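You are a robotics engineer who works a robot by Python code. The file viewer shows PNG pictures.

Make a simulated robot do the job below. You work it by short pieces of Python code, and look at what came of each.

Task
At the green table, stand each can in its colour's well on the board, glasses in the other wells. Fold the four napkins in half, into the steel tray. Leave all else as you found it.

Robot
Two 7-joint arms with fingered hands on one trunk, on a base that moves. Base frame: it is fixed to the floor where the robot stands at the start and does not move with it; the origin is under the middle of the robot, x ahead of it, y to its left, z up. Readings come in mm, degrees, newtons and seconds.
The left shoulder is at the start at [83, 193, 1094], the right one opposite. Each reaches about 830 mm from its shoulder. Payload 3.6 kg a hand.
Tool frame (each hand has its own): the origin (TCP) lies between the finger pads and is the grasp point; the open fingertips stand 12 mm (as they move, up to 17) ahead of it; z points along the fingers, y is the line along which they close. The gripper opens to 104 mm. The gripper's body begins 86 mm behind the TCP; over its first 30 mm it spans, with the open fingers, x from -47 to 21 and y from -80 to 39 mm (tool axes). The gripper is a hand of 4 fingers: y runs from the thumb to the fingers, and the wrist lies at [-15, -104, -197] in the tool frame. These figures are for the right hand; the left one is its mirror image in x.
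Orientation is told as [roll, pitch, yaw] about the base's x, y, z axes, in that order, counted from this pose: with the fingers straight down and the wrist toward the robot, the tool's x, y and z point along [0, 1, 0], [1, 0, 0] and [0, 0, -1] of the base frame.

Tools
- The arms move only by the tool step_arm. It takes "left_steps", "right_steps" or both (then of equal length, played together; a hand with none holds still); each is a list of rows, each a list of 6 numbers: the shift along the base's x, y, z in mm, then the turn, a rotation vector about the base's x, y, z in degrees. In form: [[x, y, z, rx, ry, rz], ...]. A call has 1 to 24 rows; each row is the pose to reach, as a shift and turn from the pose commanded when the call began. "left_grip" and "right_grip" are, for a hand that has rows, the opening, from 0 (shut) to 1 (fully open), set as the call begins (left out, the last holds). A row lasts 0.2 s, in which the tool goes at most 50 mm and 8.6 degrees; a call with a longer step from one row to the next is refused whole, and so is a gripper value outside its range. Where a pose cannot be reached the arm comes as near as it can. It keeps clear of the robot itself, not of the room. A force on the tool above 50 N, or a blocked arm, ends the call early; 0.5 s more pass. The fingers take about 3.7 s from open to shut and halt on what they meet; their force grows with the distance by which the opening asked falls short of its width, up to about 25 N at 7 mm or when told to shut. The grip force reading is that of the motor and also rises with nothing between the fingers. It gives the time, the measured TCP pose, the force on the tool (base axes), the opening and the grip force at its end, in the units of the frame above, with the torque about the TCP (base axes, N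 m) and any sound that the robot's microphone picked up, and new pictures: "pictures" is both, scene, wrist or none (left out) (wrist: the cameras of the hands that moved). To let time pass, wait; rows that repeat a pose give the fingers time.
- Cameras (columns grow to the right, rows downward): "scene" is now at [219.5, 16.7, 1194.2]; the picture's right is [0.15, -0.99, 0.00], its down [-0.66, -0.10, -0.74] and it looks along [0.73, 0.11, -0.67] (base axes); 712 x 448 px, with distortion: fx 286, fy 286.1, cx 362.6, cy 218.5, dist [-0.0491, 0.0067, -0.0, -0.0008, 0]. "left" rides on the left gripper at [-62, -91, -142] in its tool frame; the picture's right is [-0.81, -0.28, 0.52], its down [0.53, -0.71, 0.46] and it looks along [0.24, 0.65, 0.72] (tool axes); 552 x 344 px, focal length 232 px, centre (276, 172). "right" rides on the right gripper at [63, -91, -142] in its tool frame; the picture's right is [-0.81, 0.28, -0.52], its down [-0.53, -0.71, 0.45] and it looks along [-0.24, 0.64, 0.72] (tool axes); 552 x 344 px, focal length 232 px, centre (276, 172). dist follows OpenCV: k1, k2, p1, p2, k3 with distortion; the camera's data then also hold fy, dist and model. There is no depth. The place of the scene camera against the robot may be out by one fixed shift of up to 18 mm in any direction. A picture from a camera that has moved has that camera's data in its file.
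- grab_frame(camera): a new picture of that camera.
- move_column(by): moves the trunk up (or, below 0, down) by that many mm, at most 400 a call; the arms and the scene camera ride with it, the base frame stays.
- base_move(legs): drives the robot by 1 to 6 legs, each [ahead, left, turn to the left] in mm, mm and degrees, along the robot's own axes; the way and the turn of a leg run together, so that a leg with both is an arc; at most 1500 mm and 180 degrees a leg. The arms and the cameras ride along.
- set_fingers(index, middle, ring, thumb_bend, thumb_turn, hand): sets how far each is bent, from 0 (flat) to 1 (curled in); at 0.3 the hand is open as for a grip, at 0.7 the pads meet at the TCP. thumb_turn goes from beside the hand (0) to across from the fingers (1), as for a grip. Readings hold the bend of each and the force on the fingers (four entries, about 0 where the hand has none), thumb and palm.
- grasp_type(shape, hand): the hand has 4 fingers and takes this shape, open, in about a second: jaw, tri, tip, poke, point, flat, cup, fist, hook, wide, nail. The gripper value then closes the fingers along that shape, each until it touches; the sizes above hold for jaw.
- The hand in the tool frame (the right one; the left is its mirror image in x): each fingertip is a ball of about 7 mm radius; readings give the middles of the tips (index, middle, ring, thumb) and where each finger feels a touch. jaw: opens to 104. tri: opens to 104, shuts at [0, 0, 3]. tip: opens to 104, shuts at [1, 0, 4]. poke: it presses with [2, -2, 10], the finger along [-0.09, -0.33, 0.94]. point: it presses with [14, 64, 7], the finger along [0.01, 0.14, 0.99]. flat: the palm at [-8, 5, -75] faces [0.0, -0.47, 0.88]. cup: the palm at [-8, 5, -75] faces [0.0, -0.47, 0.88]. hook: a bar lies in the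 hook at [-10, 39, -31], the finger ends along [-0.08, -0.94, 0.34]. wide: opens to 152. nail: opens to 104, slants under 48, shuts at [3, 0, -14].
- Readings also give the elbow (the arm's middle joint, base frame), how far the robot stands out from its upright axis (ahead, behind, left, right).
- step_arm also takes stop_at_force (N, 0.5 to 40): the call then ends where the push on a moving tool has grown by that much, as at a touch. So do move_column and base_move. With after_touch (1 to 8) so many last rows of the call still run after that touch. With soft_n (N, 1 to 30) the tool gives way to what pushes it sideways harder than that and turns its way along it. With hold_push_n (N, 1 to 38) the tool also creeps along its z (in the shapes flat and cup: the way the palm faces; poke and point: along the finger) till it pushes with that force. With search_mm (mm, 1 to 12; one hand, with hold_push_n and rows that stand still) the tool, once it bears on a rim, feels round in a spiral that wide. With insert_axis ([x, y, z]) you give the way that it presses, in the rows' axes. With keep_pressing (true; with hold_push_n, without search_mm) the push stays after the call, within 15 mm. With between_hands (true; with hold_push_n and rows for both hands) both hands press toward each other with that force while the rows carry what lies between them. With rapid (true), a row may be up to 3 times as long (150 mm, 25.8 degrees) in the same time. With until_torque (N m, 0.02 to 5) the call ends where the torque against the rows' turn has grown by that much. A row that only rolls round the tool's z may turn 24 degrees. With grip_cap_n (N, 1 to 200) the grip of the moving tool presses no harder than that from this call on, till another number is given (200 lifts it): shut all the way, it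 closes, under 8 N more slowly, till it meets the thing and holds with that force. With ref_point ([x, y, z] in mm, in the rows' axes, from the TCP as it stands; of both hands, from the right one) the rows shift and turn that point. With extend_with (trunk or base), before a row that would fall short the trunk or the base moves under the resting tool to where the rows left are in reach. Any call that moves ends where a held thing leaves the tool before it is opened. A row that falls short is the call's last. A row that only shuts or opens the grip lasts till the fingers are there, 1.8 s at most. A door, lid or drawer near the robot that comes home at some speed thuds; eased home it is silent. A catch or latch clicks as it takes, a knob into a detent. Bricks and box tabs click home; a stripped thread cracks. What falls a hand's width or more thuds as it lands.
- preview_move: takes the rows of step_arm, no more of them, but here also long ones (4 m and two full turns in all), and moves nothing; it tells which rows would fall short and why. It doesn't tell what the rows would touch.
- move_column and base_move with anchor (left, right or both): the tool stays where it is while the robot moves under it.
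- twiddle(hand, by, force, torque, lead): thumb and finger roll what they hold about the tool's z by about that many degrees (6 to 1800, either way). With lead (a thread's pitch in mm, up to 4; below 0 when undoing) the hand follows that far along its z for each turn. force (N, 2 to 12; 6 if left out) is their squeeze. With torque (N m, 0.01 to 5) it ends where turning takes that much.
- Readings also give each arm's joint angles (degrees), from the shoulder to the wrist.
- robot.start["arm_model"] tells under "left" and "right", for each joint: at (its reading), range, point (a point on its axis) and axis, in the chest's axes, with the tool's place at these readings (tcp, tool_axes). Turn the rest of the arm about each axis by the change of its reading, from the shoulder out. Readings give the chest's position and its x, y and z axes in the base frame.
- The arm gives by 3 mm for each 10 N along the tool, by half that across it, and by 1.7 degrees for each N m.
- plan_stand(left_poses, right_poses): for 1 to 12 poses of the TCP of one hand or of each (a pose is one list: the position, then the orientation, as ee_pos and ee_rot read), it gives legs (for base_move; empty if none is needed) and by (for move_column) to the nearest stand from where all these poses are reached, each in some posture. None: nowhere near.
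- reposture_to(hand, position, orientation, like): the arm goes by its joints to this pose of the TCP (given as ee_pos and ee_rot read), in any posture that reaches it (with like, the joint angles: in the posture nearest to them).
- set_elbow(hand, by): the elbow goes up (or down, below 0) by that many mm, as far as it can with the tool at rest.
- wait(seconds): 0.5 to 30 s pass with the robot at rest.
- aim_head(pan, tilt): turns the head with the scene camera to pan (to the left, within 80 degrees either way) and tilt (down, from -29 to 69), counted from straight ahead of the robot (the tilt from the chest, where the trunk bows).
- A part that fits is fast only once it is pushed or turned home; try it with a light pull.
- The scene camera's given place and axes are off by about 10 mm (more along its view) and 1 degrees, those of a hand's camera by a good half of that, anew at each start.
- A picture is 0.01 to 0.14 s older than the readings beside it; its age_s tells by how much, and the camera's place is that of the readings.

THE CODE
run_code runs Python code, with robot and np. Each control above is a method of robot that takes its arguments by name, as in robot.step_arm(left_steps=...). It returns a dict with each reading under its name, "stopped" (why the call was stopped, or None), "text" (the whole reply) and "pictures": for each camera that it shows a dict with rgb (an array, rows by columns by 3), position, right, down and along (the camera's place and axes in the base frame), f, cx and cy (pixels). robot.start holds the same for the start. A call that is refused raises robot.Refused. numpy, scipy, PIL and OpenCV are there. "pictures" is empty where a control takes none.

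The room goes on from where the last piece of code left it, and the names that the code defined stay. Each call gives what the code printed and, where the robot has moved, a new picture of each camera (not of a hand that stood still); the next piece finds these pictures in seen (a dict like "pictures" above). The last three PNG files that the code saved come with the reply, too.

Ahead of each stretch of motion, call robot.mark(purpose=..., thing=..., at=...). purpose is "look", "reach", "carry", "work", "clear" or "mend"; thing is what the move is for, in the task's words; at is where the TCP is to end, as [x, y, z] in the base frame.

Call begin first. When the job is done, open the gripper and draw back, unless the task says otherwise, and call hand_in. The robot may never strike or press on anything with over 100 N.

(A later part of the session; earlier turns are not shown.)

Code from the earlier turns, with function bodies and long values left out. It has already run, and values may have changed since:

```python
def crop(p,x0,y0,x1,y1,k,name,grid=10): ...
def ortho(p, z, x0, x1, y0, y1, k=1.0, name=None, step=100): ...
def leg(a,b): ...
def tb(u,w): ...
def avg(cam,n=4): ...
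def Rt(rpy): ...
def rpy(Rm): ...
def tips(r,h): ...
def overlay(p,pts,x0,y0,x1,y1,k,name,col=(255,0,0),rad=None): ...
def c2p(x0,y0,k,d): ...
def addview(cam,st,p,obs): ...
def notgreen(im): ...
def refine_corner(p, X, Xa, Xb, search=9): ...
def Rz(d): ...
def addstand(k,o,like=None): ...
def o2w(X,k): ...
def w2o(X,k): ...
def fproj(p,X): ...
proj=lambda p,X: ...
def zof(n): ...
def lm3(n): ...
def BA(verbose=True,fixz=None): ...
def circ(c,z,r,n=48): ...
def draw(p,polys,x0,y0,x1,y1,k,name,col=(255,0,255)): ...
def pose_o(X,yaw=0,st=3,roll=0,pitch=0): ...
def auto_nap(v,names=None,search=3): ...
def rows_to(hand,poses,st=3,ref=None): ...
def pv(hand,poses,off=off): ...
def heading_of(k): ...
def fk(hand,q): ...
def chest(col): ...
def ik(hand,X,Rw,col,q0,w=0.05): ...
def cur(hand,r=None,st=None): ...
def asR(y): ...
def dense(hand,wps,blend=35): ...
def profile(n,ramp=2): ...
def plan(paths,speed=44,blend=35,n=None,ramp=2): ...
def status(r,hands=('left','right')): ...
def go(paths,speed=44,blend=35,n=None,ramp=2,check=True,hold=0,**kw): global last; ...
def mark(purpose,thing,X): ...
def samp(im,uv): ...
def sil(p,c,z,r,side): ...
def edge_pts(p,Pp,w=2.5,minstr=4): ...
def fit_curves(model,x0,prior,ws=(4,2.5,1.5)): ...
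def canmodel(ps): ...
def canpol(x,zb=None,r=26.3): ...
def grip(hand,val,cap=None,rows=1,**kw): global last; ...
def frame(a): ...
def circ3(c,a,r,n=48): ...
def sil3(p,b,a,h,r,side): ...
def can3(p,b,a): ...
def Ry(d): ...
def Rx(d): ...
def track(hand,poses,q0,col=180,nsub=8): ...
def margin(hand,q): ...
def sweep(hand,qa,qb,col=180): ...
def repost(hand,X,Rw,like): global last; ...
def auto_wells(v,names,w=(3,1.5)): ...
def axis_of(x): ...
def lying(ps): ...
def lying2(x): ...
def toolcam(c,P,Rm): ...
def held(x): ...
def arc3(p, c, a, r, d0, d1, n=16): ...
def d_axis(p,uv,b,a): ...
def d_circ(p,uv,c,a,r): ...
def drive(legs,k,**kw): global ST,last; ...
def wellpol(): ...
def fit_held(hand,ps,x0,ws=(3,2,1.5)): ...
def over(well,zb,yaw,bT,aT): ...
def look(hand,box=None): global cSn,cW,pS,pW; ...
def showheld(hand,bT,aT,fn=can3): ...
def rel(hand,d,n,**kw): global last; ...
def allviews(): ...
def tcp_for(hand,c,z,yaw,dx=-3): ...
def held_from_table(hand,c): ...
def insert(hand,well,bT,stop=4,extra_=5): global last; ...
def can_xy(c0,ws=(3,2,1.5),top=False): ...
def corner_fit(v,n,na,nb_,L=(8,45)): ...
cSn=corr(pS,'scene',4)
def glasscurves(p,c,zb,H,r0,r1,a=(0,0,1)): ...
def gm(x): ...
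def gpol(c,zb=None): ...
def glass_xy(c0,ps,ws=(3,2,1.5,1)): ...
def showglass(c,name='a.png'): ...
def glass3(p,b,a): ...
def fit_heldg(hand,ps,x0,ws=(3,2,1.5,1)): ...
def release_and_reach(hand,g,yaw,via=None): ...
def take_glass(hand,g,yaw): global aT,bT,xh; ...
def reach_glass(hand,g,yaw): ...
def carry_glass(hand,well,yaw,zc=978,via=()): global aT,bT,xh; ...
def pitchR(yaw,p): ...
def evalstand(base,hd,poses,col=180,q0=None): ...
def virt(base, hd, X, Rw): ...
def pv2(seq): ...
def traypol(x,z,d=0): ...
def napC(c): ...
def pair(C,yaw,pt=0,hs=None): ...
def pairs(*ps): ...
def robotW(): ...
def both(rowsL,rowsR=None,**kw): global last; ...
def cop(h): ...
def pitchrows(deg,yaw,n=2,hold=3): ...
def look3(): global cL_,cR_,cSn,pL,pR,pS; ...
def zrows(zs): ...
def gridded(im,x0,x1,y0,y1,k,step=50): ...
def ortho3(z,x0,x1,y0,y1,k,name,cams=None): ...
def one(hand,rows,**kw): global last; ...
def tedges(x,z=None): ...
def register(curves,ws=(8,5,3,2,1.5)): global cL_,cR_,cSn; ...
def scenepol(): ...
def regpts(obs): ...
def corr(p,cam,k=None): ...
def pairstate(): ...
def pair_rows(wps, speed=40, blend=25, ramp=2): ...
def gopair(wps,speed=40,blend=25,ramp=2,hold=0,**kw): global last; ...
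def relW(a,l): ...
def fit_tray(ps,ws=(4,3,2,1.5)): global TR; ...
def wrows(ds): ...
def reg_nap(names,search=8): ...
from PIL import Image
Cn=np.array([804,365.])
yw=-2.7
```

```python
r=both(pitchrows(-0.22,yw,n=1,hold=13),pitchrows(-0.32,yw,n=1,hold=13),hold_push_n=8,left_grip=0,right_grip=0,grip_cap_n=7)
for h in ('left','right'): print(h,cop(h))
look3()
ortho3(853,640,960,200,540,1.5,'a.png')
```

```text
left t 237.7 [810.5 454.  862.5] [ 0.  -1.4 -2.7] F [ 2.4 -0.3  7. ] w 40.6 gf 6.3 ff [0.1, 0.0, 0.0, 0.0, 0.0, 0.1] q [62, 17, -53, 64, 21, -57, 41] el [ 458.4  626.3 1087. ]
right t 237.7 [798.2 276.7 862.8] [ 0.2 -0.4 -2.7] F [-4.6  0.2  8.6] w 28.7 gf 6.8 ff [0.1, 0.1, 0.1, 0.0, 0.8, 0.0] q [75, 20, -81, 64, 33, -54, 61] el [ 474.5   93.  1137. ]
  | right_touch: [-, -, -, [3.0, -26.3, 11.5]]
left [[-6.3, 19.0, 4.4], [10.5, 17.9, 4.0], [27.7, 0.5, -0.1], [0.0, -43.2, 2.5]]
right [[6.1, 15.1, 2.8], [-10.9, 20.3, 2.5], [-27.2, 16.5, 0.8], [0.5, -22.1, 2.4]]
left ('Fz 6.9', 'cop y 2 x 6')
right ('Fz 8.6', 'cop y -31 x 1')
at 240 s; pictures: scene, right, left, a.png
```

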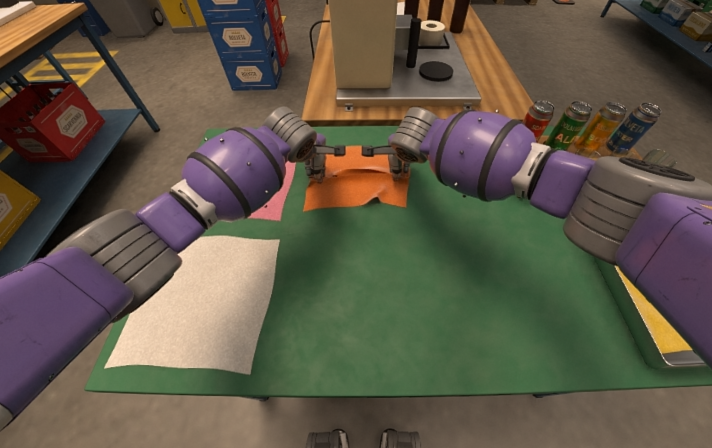

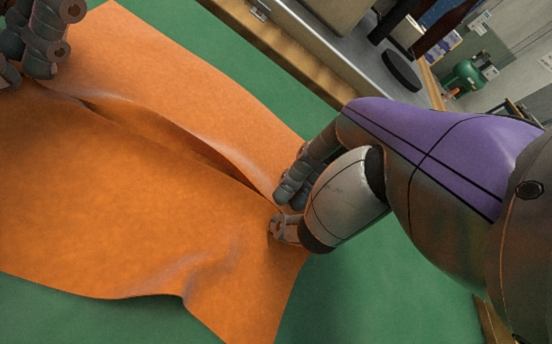

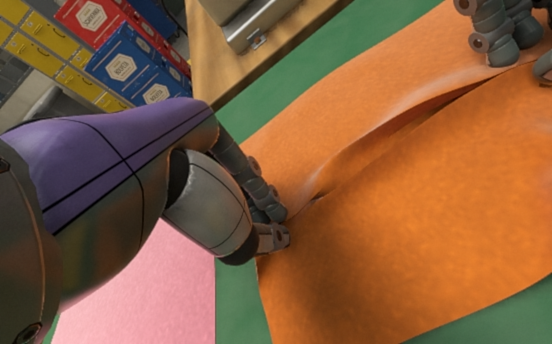

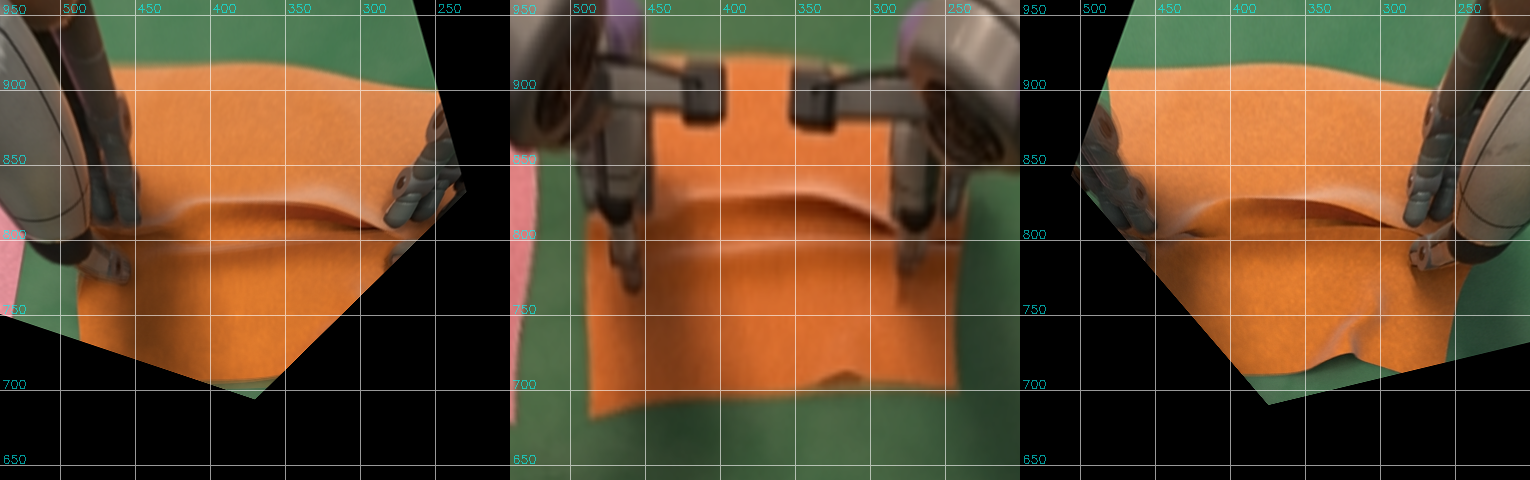

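```python
look3()
ortho3(853,640,960,200,540,1.5,'a.png')
a=Image.fromarray(pL['rgb'].astype(np.uint8)).crop((180,120,380,300)).resize((800,720),Image.LANCZOS)
b=Image.fromarray(pR['rgb'].astype(np.uint8)).crop((190,120,390,300)).resize((800,720),Image.LANCZOS)
Image.fromarray(np.hstack([np.array(a),np.array(b)])).save('b.png')
g=robot.grab_frame(camera='scene'); print(g['text'][:1500])
```

```text
taken
at 240 s; pictures: a.png, b.png
```

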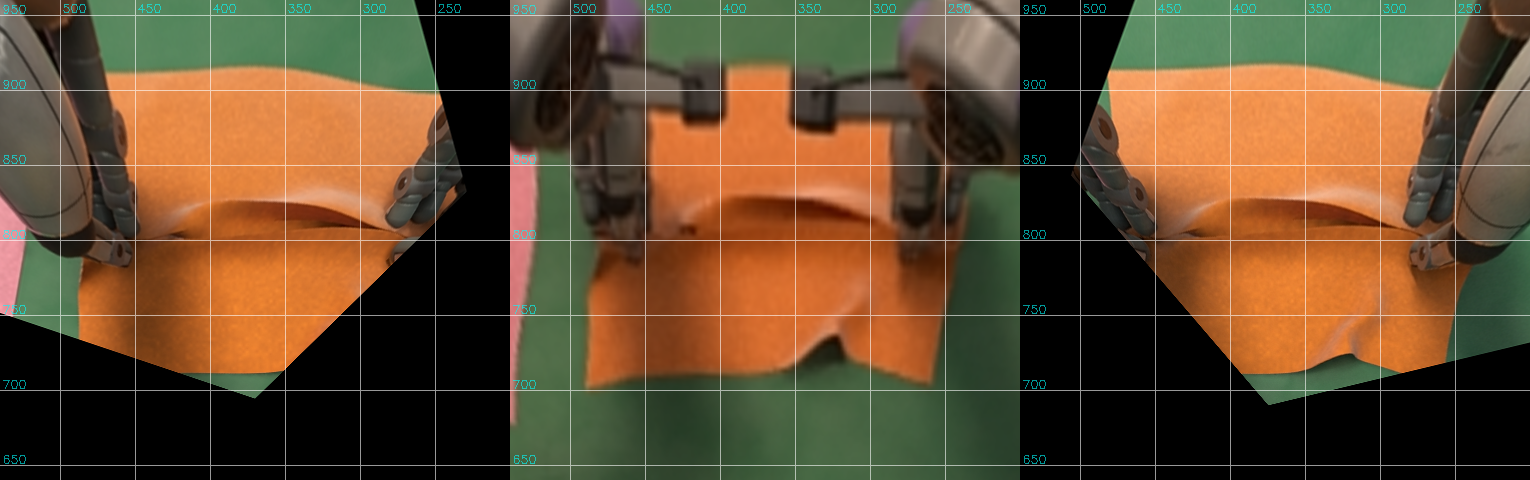

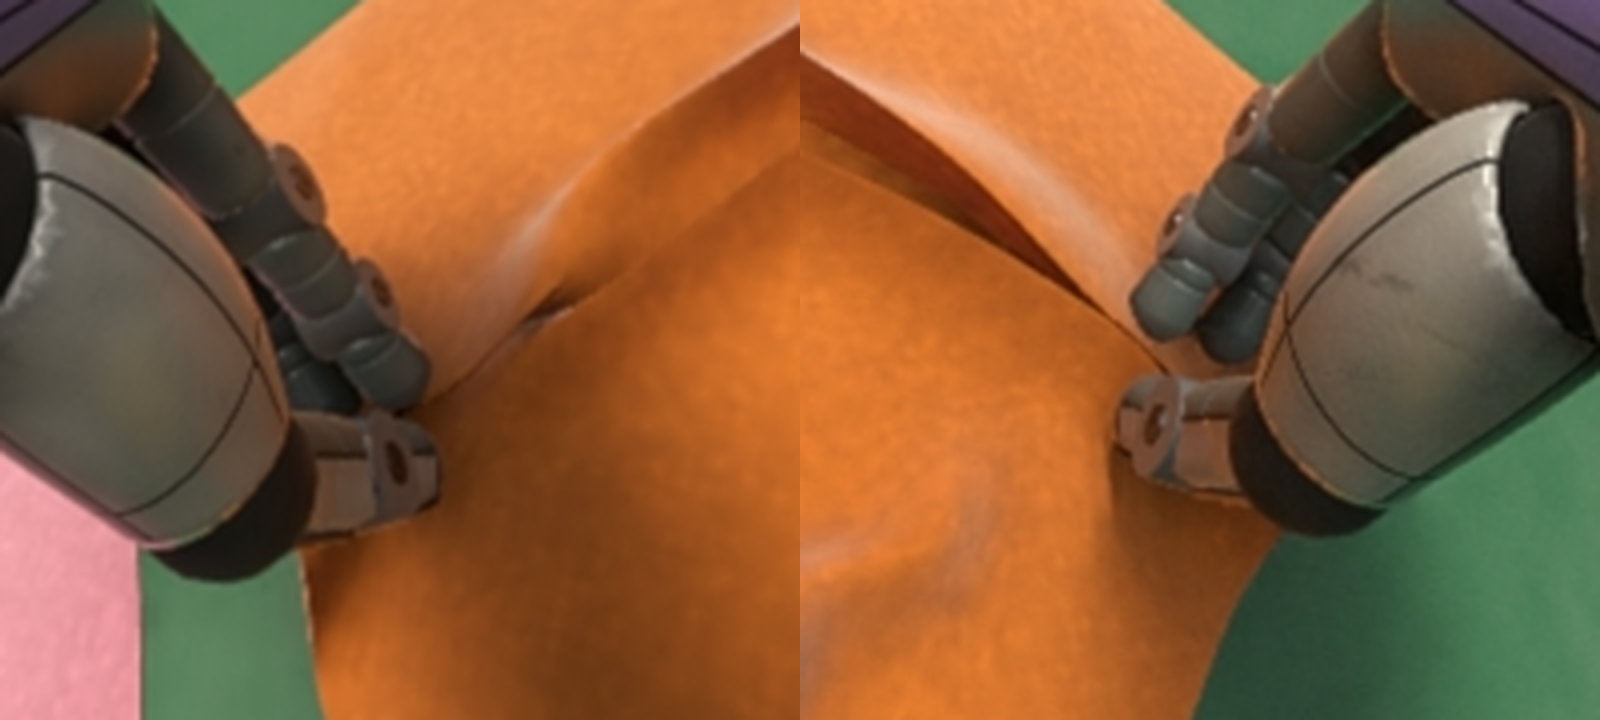

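```python
r=robot.wait(seconds=0.5); last=r
status(r)
for h in ('left','right'): print(h,cop(h))
print(r['text'][:2500])
```

```text
left t 240.6 [807.3 454.3 862.4] [ 0.  -0.7 -2.7] F [-4.   0.2 10. ] w 0.0 gf 7.2 ff [0.1, 0.0, 0.1, 0.1, 2.5, 0.0] q [62, 17, -53, 64, 22, -58, 40] el [ 458.4  626.3 1087. ]
right t 240.6 [799.1 276.  863.1] [ 0.2 -0.9 -2.8] F [-1.5 -0.6  7.2] w 17.2 gf 6.7 ff [0.1, 0.0, 0.0, 0.0, 0.0, 0.1] q [75, 20, -81, 64, 32, -54, 61] el [ 473.5   93.2 1136. ]
  | left_touch: [-, -, -, [-3.8, -22.9, 12.1]]
left ('Fz 10.0', 'cop y -18 x 0')
right ('Fz 7.2', 'cop y 2 x 1')
t: 240.6
left_ee_pos: [848.0, 216.5, 862.4]
left_ee_rot: [0.0, -0.7, 103.0]
left_ft_force: [0.9, -3.9, 10.0]
left_mean force: [1.06, -3.19, 9.16]
left_torque: [-0.22, -0.05, -0.02]
left_gripper_width: 0.0
left_grip_force: 7.2
left_shape: jaw
left_bend: [0.72, 0.72, 0.72, 0.62, 1.0]
left_finger forces: [0.1, 0.0, 0.1, 0.1, 2.5, 0.0]
left_fingertips: [[-6.2, -5.3, 0.8], [11.4, -1.9, 2.4], [28.9, 0.0, 0.5], [-0.1, -19.7, 2.9]]
left_touch: [-, -, -, [-3.8, -22.9, 12.1]]
left_joint angles: [61.9, 16.7, -53.4, 64.0, 21.7, -57.6, 40.4]
left_elbow: [777.0, -166.0, 1087.0]
right_ee_pos: [1021.9, 256.9, 863.1]
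right_ee_rot: [0.2, -0.9, 102.9]
right_ft_force: [1.0, -1.3, 7.2]
right_mean force: [0.98, -1.53, 6.75]
right_torque: [0.0, 0.0, 0.0]
right_gripper_width: 17.2
right_grip_force: 6.7
right_shape: jaw
right_bend: [0.7, 0.65, 0.69, 0.63, 1.0]
right_finger forces: [0.1, 0.0, 0.0, 0.0, 0.0, 0.1]
right_fingertips: [[5.8, 8.9, 3.4], [-10.5, 14.6, 2.2], [-26.9, 7.9, 0.3], [0.0, -11.9, 1.1]]
right_joint angles: [75.1, 20.0, -81.4, 64.5, 32.2, -53.5, 61.3]
right_elbow: [1286.0, -7.0, 1136.0]
trunk travel left (down, up): [-503.0, 33.0]
robot x, y, heading: [1097.2, -358.2, 104.3]
stands out: [670.0, 260.0, 340.0, 340.0]
chest position: [1092.5, -352.2, 1286.4]
chest axes: [[-0.2374, 0.9389, -0.2492], [-0.9695, -0.2451, 0.0001], [-0.061, 0.2416, 0.9685]]
head pan, tilt: [0.0, 53.9]
at 241 s; pictures: scene, left
```

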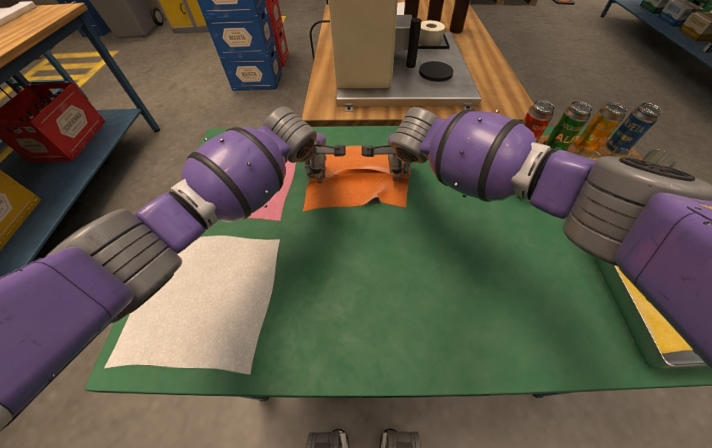

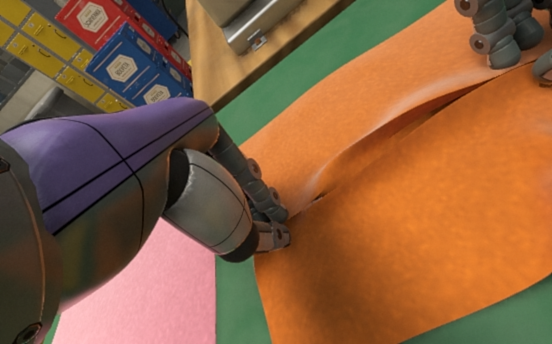

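```python
pL=avg('left',8); pR=avg('right',8); pS=avg('scene',8)
def zoom(p,box,size): return np.array(Image.fromarray(np.clip(p['rgb'],0,255).astype(np.uint8)).crop(box).resize(size,Image.BICUBIC))
Image.fromarray(np.hstack([zoom(pR,(0,10,160,150),(800,700)),zoom(pL,(392,0,552,140),(800,700))])).save('a.png')
Image.fromarray(zoom(pS,(285,135,425,220),(1400,850))).save('b.png')
Image.fromarray(np.hstack([zoom(pL,(235,180,335,280),(700,700)),zoom(pR,(235,165,335,265),(700,700))])).save('c.png')
```

```text
at 241 s; pictures: a.png, b.png, c.png
```

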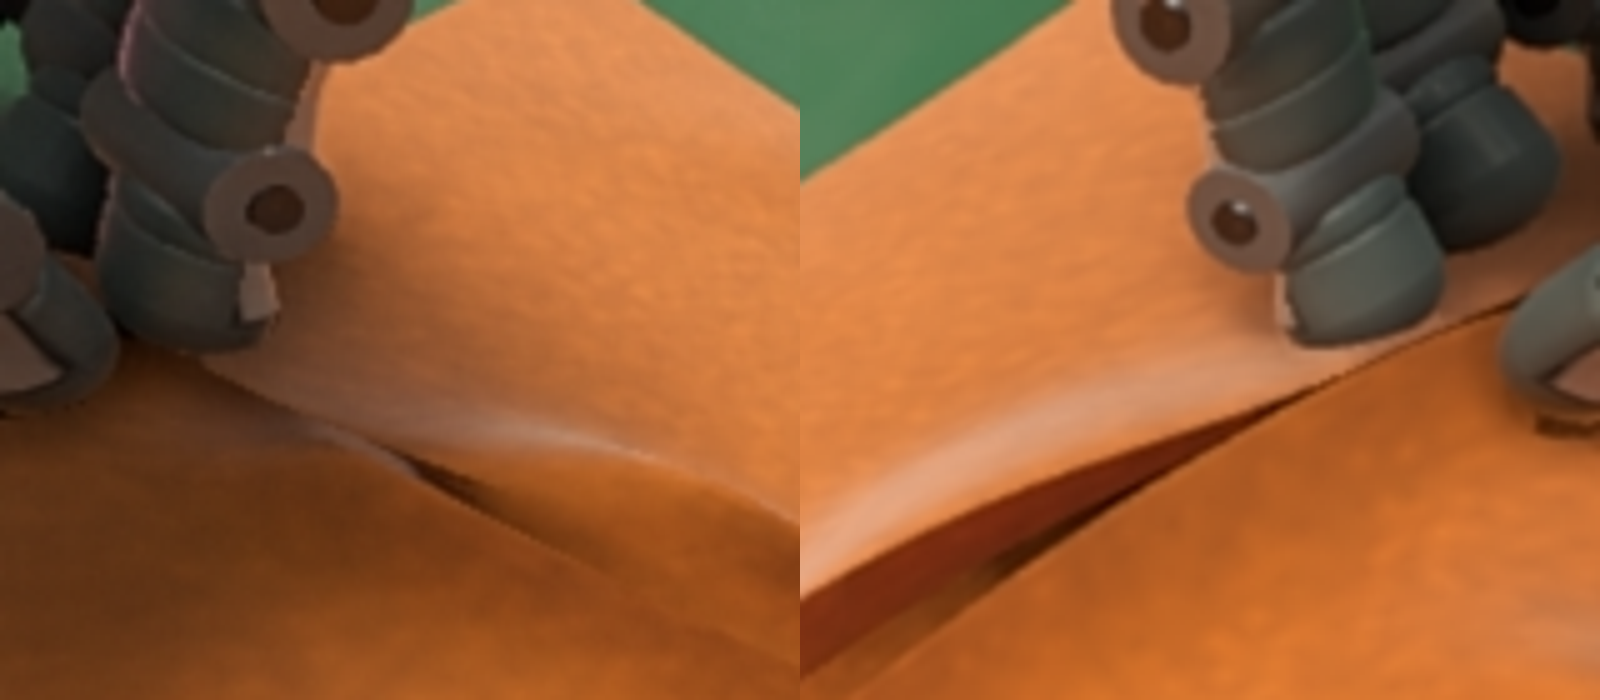

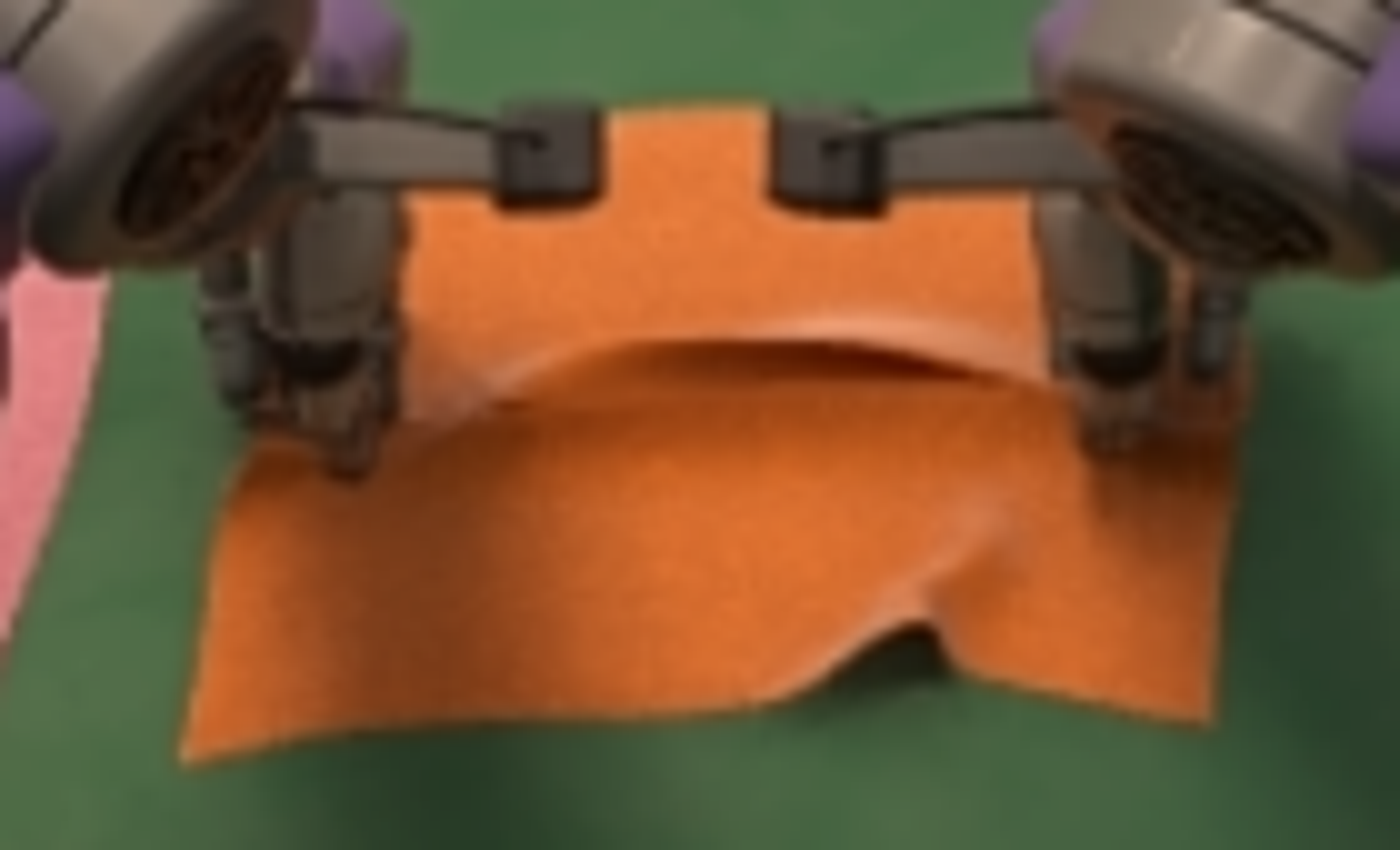

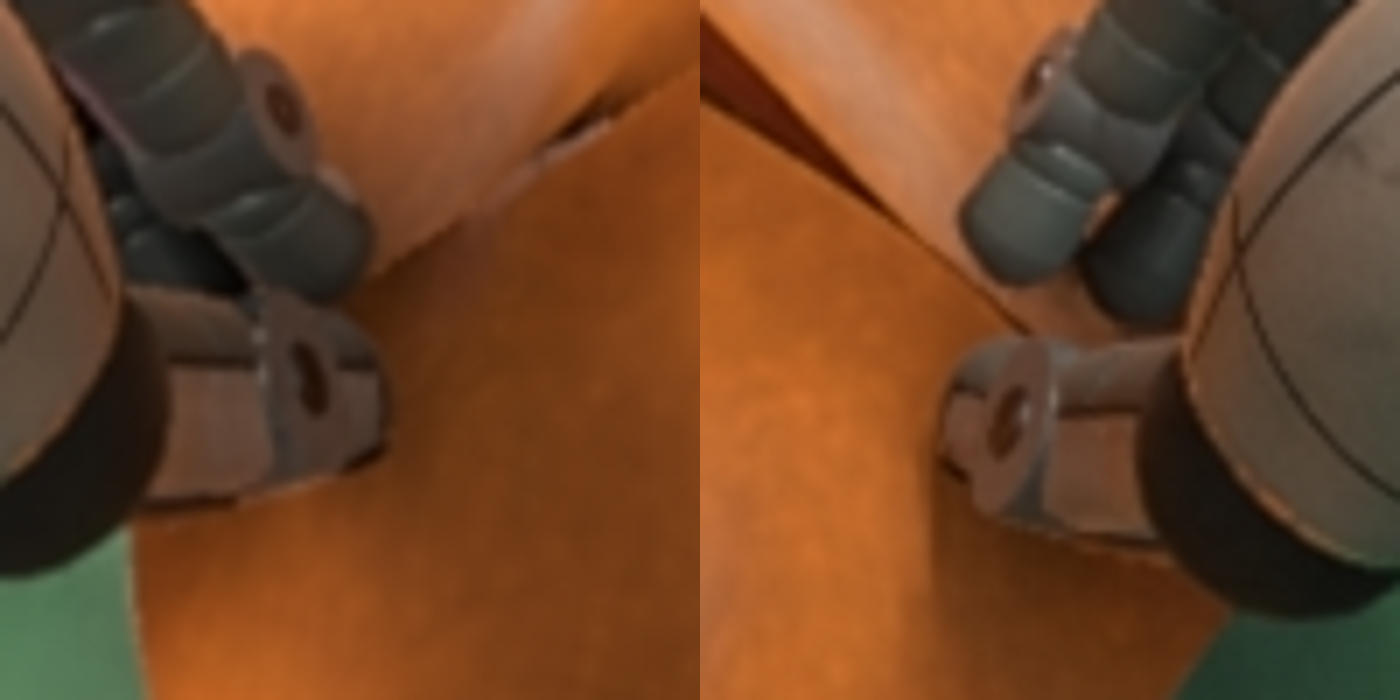

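```python
mark('mend','orange napkin',[*Cn,862])
r=both(pitchrows(-0.2,yw,n=1,hold=11),pitchrows(-0.1,yw,n=1,hold=11),hold_push_n=6,left_grip=0.55,right_grip=0.72,grip_cap_n=18)
for h in ('left','right'): print(h,cop(h))
```

```text
left t 243.6 [809.2 454.4 862.2] [ 0.  -0.7 -2.7] F [2.4 0.1 3.8] w 59.7 gf 8.9 ff [0.0, 0.0, 0.0, 0.0, 0.0, 0.1] q [62, 17, -53, 64, 22, -58, 40] el [ 459.3  626.  1087. ]
right t 243.6 [799.7 275.9 863.1] [ 0.2 -0.4 -2.8] F [-0.6  0.5  4.1] w 58.4 gf 0.3 ff [0.1, 0.0, 0.0, 0.0, 0.0, 0.0] q [75, 20, -81, 64, 33, -54, 61] el [ 474.5   93.  1137. ]
left [[-5.0, 36.0, 4.1], [10.8, 36.1, 3.2], [26.3, 36.0, 0.1], [0.2, -39.8, 3.3]]
right [[5.8, 30.6, 3.4], [-11.0, 35.1, 4.7], [-26.7, 29.2, -0.2], [0.2, -40.6, 3.1]]
left ('Fz 3.8', 'cop y -39 x 4')
right ('Fz 4.1', 'cop y -35 x 2')
at 244 s; pictures: scene, right, left
```

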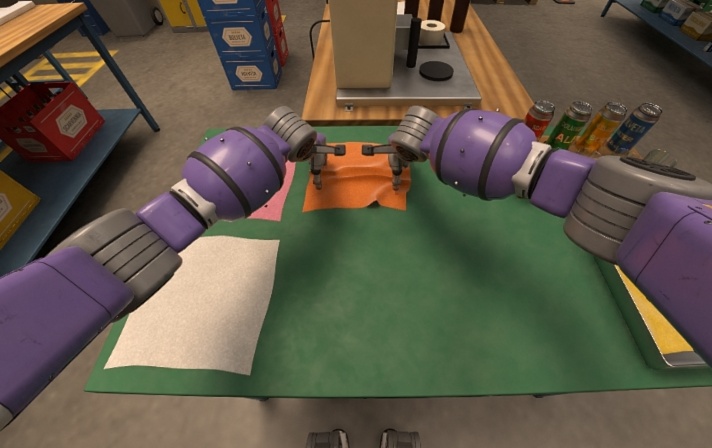

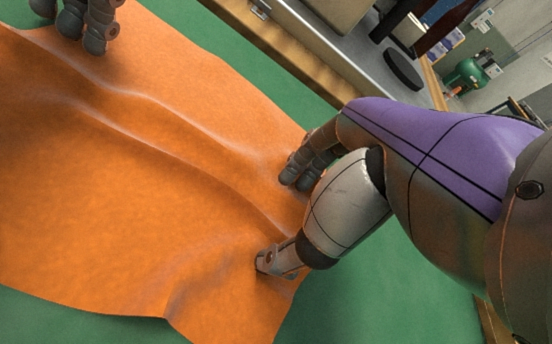

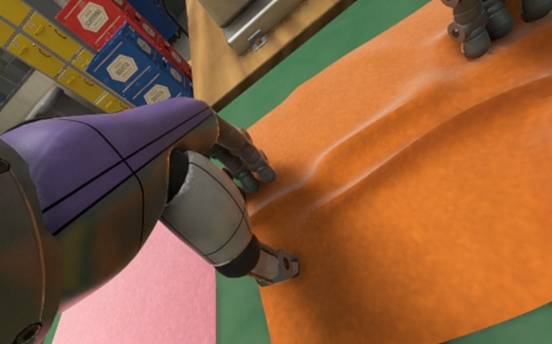

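```python
look3()
ortho3(853,640,960,200,540,1.5,'a.png')
Image.fromarray(zoom(pS,(285,135,425,230),(1400,950))).save('b.png')
```

```text
at 244 s; pictures: a.png, b.png
```

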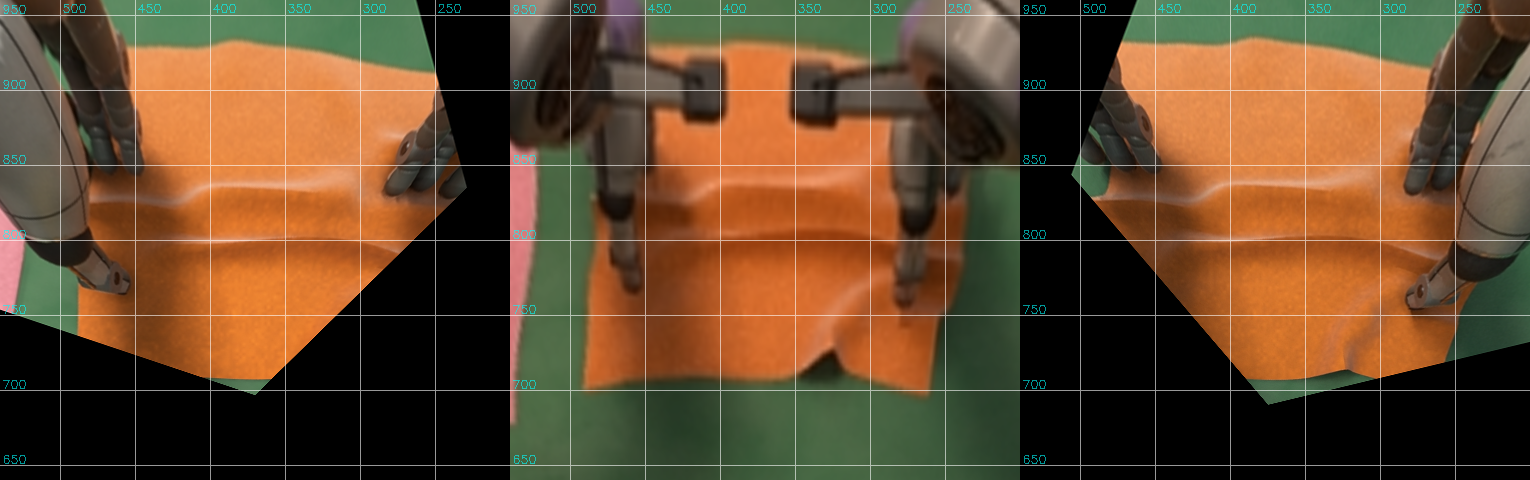

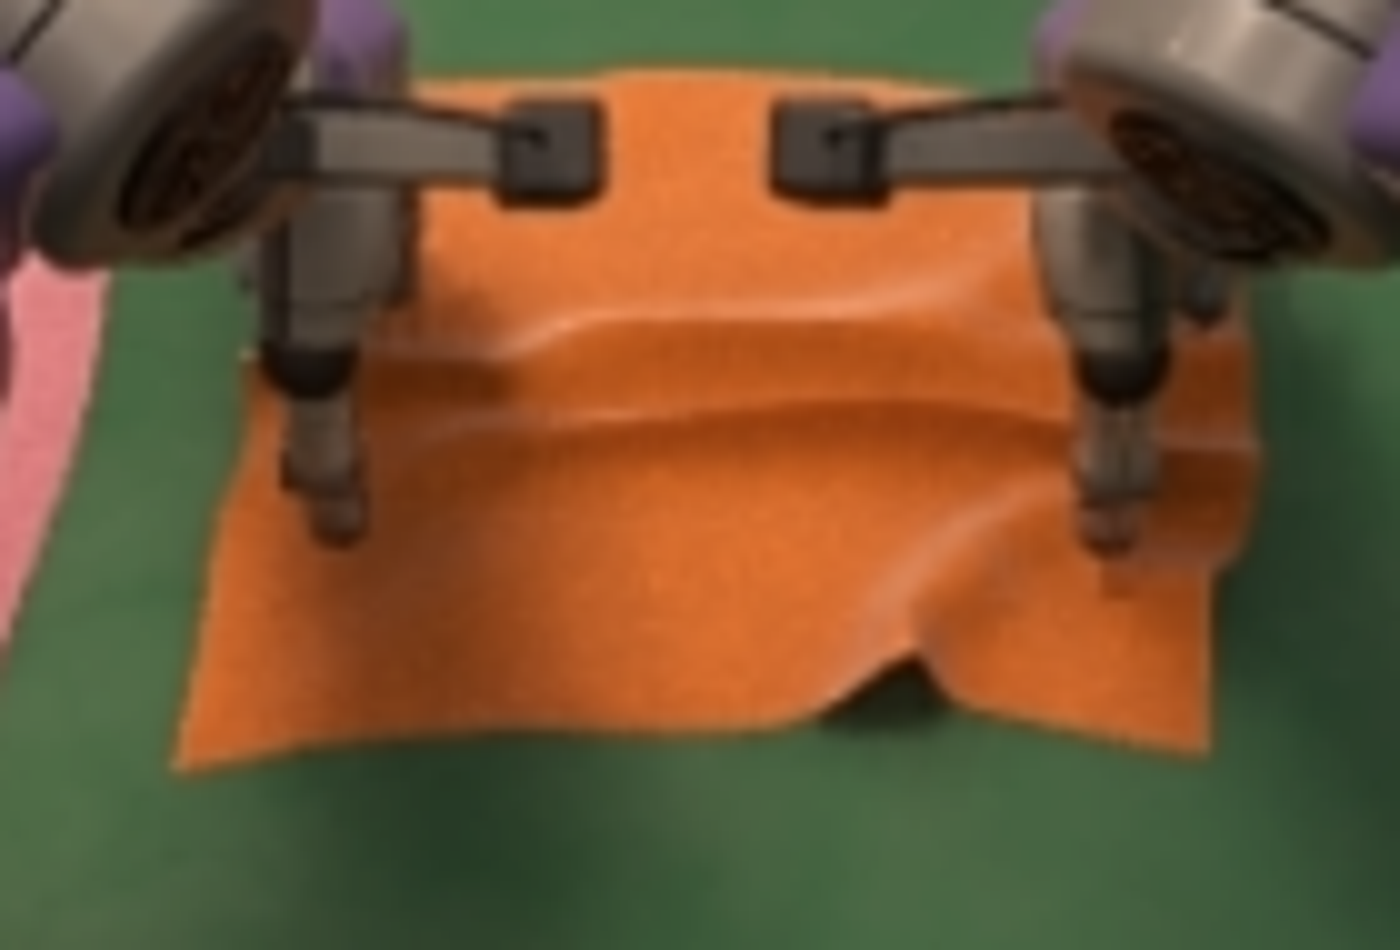

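```python
R0=pitchR(yw,0); Rf=pitchR(yw,-4)
mark('mend','orange napkin',[697,370,868])
paths={'left':[(np.array([806,454.5,890.]),R0),(np.array([705,458,890.]),Rf),(np.array([697,458,869.]),Rf)],
       'right':[(np.array([797,276,890.]),R0),(np.array([700,284,890.]),Rf),(np.array([692,284,869.]),Rf)]}
r=go(paths,speed=30,blend=12,left_grip=0.40,right_grip=0.40,grip_cap_n=18)
look3()
ortho3(853,620,940,200,540,1.5,'a.png')
```

```text
STOPPED: stopped in row 3 (left hand): the held thing left the tool; the commanded pose is now the measured one
left t 244.5 [783.5 455.7 887.1] [ 0.   0.7 -0.7] F [-0.  -0.1  0.1] w 38.9 gf 0.0 ff [0.1, 0.0, 0.0, 0.1, 0.1, 0.0] q [60, 20, -52, 75, 21, -67, 44] el [ 449.9  644.2 1084. ]
right t 244.5 [776.7 276.9 888.2] [-0.3  0.4 -0.3] F [ 0.1 -0.2 -0.2] w 37.6 gf 0.0 ff [0.0, 0.0, 0.0, 0.1, 0.1, 0.1] q [76, 25, -81, 76, 34, -59, 61] el [ 468.4   67.7 1144. ]
at 244 s; pictures: scene, right, left, a.png
```

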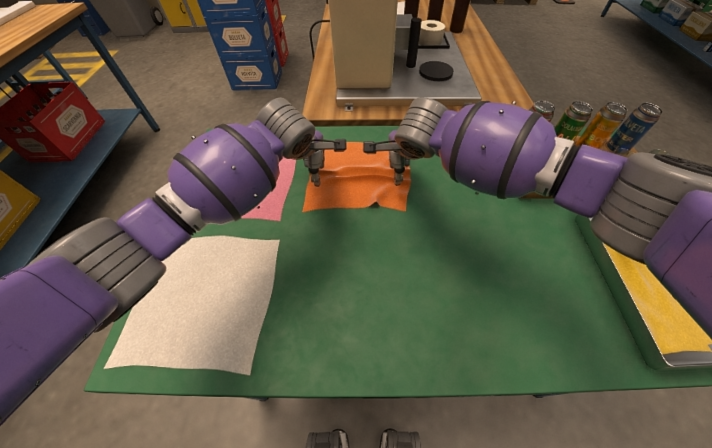

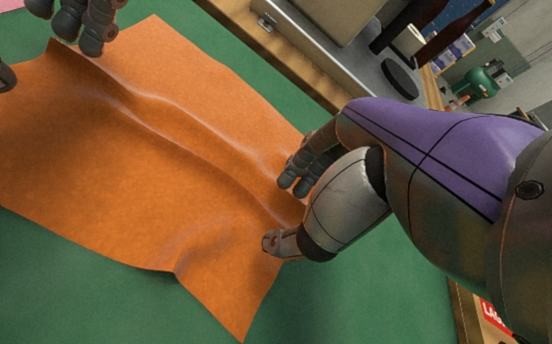

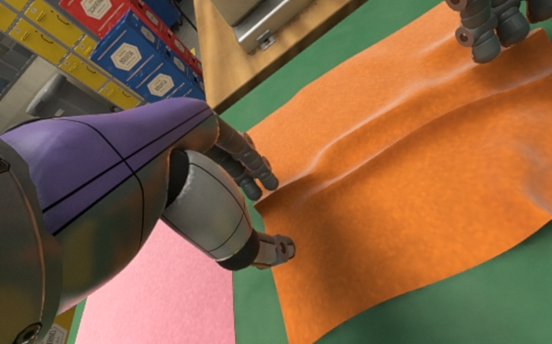

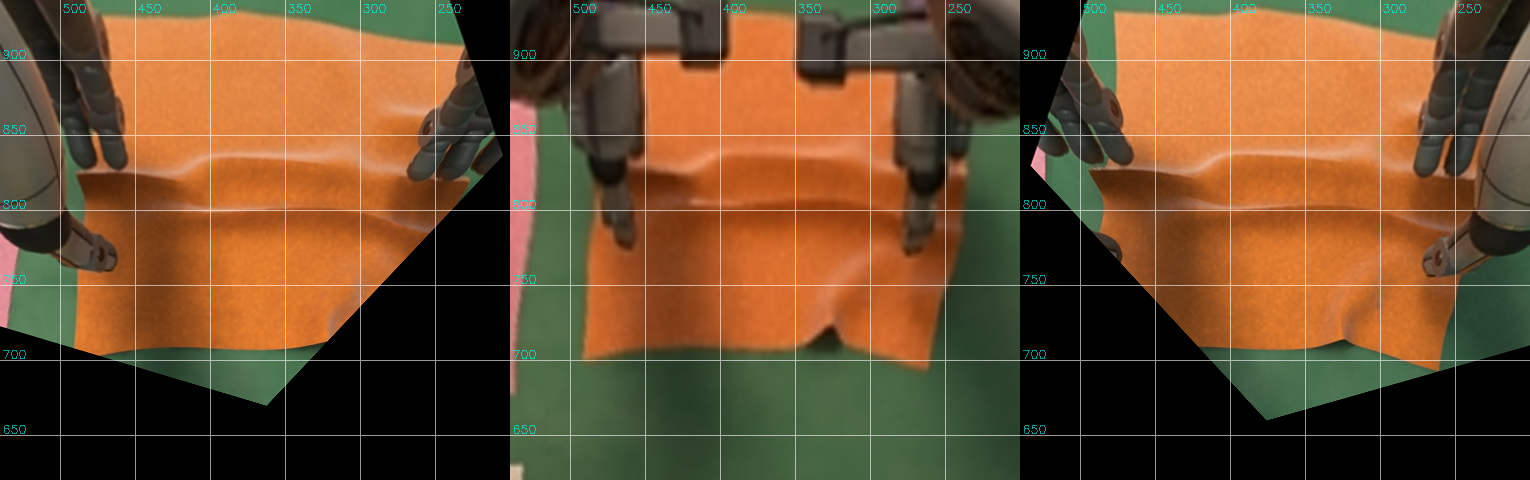

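```python
paths={'left':[(np.array([705,458,888.]),Rf),(np.array([697,458,869.]),Rf)],
       'right':[(np.array([700,284,888.]),Rf),(np.array([692,284,869.]),Rf)]}
r=go(paths,speed=30,blend=12,left_grip=0.40,right_grip=0.40)
r=both([[0]*6]*4,hold_push_n=5)
for h in ('left','right'): print(h,cop(h))
look3()
ortho3(853,620,940,200,540,1.5,'a.png')
```

```text
left t 245.9 [697.8 458.1 868.9] [-0.   3.9 -2.6] F [ 0.2 -0.2  0.3] w 40.3 gf 0.0 ff [0.0, 0.1, 0.0, 0.1, 0.0, 0.0] q [50, 28, -52, 95, 20, -74, 49] el [ 405.   683.9 1058. ]
right t 245.9 [692.5 284.  869.3] [-0.2  3.9 -2.6] F [ 0.2  0.  -0.2] w 40.6 gf 0.1 ff [0.0, 0.0, 0.1, 0.1, 0.1, 0.1] q [70, 31, -82, 94, 29, -69, 72] el [ 442.3   37.6 1127. ]
left t 247.1 [697.4 458.  864.5] [-0.1  3.6 -2.6] F [0.4 0.3 5.6] w 40.6 gf 0.0 ff [0.1, 0.0, 0.0, 0.0, 0.1, 0.1] q [50, 27, -52, 94, 19, -74, 49] el [ 403.7  683.2 1057. ]
right t 247.1 [692.5 284.1 864.8] [-0.1  3.5 -2.6] F [ 1.2 -0.6  6.7] w 40.9 gf 0.0 ff [0.1, 0.0, 0.1, 0.0, 0.0, 0.1] q [70, 31, -82, 93, 28, -69, 72] el [ 440.6   39.1 1124. ]
left [[-5.7, 27.1, 4.4], [11.4, 28.5, 4.6], [26.5, 27.5, -0.4], [-0.4, -28.8, 2.8]]
right [[6.1, 27.6, 4.0], [-11.2, 27.8, 3.9], [-27.7, 27.8, 0.5], [0.7, -28.7, 2.6]]
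left ('Fz 5.6', 'cop y 22 x -1')
right ('Fz 6.8', 'cop y 28 x 3')
at 247 s; pictures: scene, right, left, a.png
```

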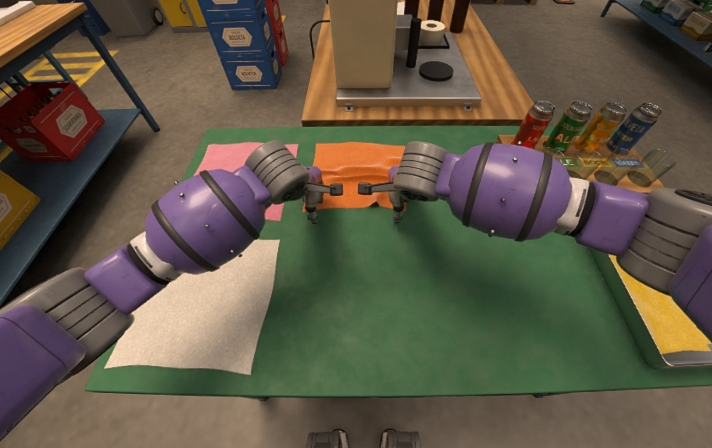

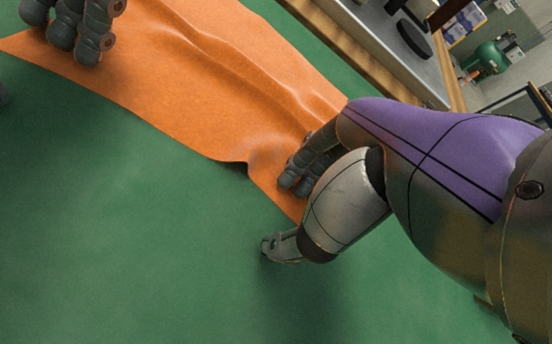

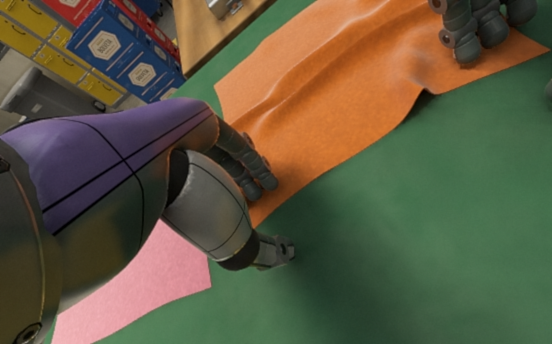

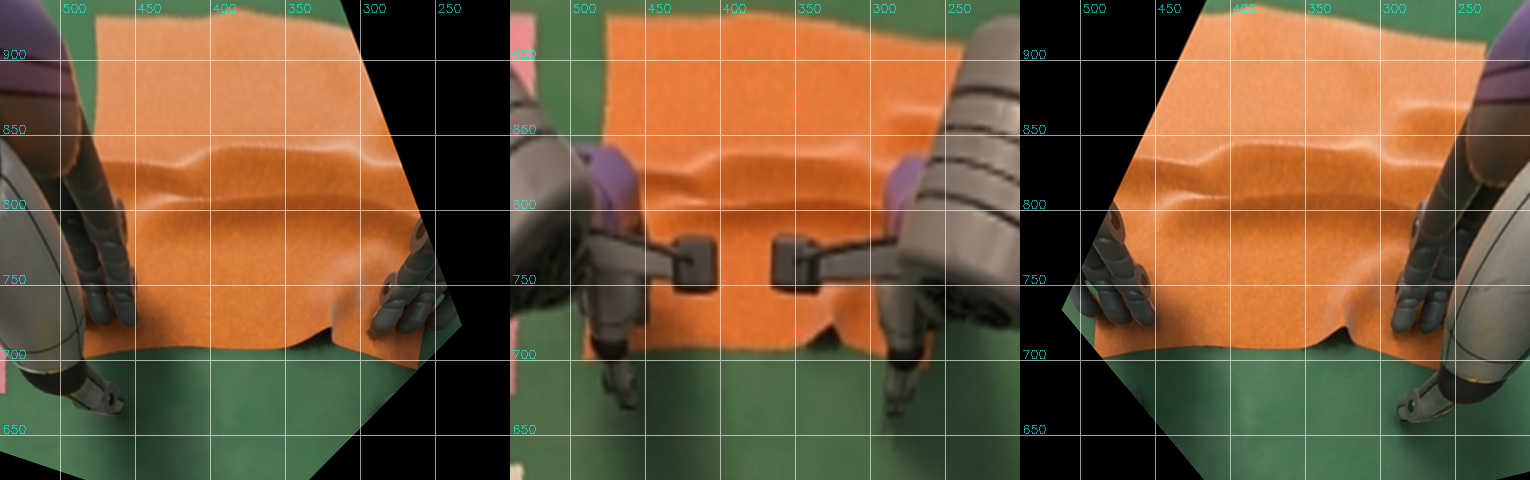

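```python
fr=[0.12,0.3,0.5,0.7,0.88,1.0]
rl=wrows([np.array([-46,1,0.])*f for f in fr]); rr=wrows([np.array([-50,-10,0.])*min(1,f) for f in fr])
print(np.round(rl[-1],1),np.round(rr[-1],1))
mark('mend','orange napkin',[647,366,865])
r=both(rl,rr,hold_push_n=5)
look3()
ortho3(853,600,920,200,540,1.5,'a.png')
```

```text
[ 11.5 -44.6   0.    0.    0.    0. ] [ 23.2 -45.4   0.    0.    0.    0. ]
left t 248.8 [652.4 458.4 864.4] [-0.1  3.5 -2.6] F [ 1.6 -0.1  4.3] w 42.6 gf 0.0 ff [0.0, 0.0, 0.0, 0.0, 0.0, 0.1] q [44, 31, -52, 105, 16, -78, 53] el [ 377.6  701.  1047. ]
right t 248.8 [643.8 274.6 865.1] [-0.1  3.5 -2.5] F [2.8 0.5 3.3] w 41.9 gf 0.0 ff [0.1, 0.1, 0.1, 0.1, 0.0, 0.0] q [66, 36, -82, 105, 24, -73, 76] el [ 418.6   12.1 1119. ]
left [[-6.0, 28.6, 3.7], [9.5, 27.3, 3.9], [26.5, 27.5, -0.4], [-0.4, -28.8, 2.8]]
right [[5.7, 26.9, 5.0], [-11.5, 29.3, 4.3], [-27.7, 27.8, 0.5], [-0.3, -28.9, 3.6]]
at 249 s; pictures: scene, right, left, a.png
```

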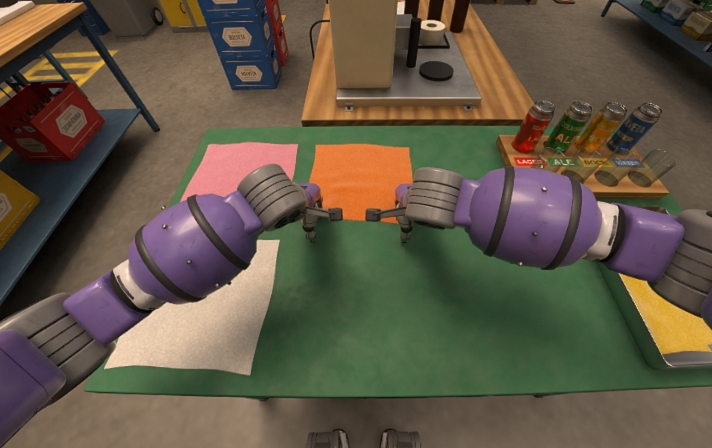

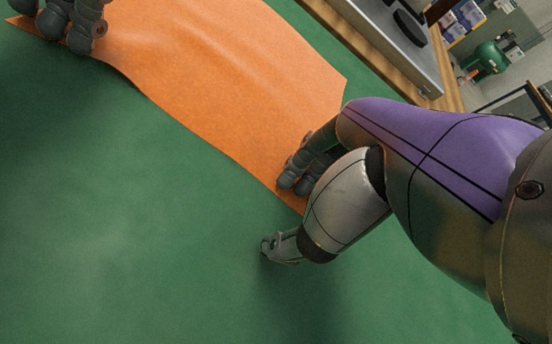

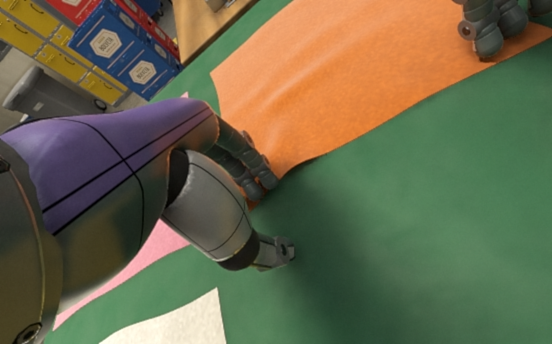

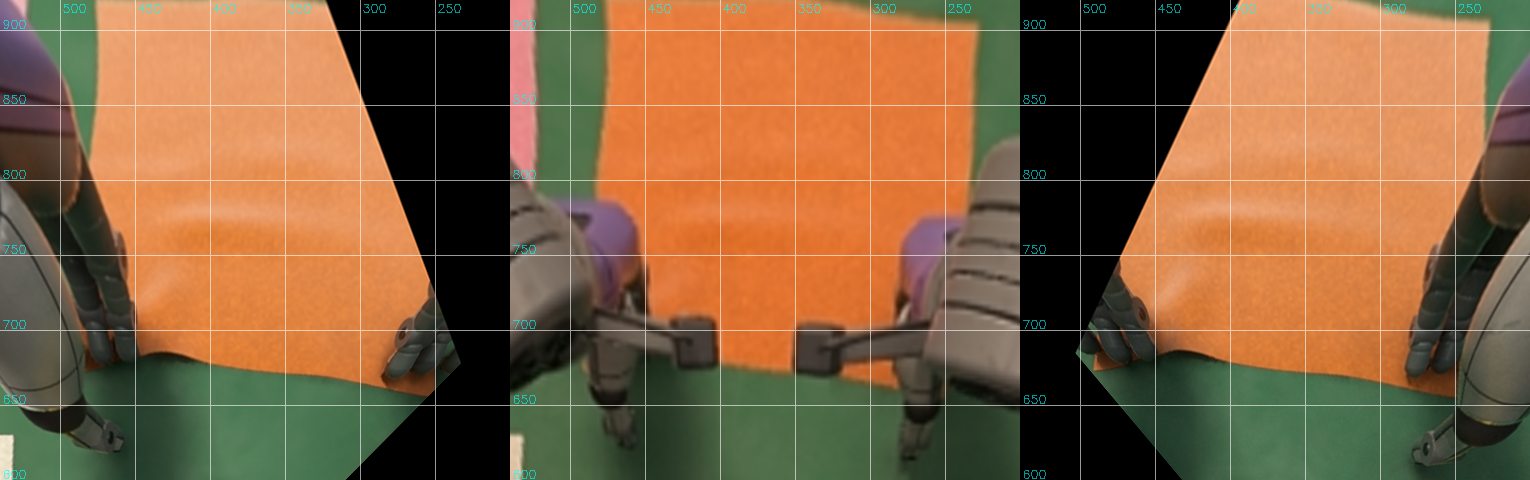

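```python
ortho3(853,640,960,200,540,1.5,'a.png')
def edges(c,col,ys,x0,x1,z=853):
    out=[]
    for y in ys:
        im=np.asarray(ortho(c,z,x0,x1,y-3,y+3,2),float)
        m=col(im).mean(1)>0.5
        idx=np.where(m)[0]
        out.append((y, None if len(idx)==0 else (x1-idx[0]/2, x1-(idx[-1]+1)/2)))
    return out
orange=lambda im:(im[...,0]>im[...,1]*1.25+10)&(im[...,0]>im[...,2]*1.6)
for nm,c in (('L',cL_),('S',cSn),('R',cR_)):
    print(nm,edges(c,orange,[470,450,420,380,340,300,270,250],620,960))
```

```text
L [(470, (np.float64(918.5), np.float64(773.5))), (450, (np.float64(917.5), np.float64(695.5))), (420, (np.float64(917.5), np.float64(682.5))), (380, (np.float64(920.0), np.float64(674.0))), (340, (np.float64(917.5), np.float64(670.5))), (300, (np.float64(859.0), np.float64(664.5))), (270, (np.float64(778.5), np.float64(658.5))), (250, None)]
S [(470, (np.float64(924.0), np.float64(715.5))), (450, (np.float64(923.5), np.float64(711.5))), (420, (np.float64(922.5), np.float64(705.5))), (380, (np.float64(924.0), np.float64(674.0))), (340, (np.float64(922.0), np.float64(701.5))), (300, (np.float64(913.5), np.float64(664.5))), (270, (np.float64(908.0), np.float64(710.5))), (250, (np.float64(905.0), np.float64(774.5)))]
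R [(470, (np.float64(756.0), np.float64(728.5))), (450, (np.float64(799.5), np.float64(691.5))), (420, (np.float64(864.0), np.float64(683.5))), (380, (np.float64(924.0), np.float64(675.0))), (340, (np.float64(921.0), np.float64(671.0))), (300, (np.float64(912.0), np.float64(665.0))), (270, (np.float64(907.0), np.float64(659.0))), (250, (np.float64(904.0), np.float64(656.5)))]
at 249 s; pictures: a.png
```

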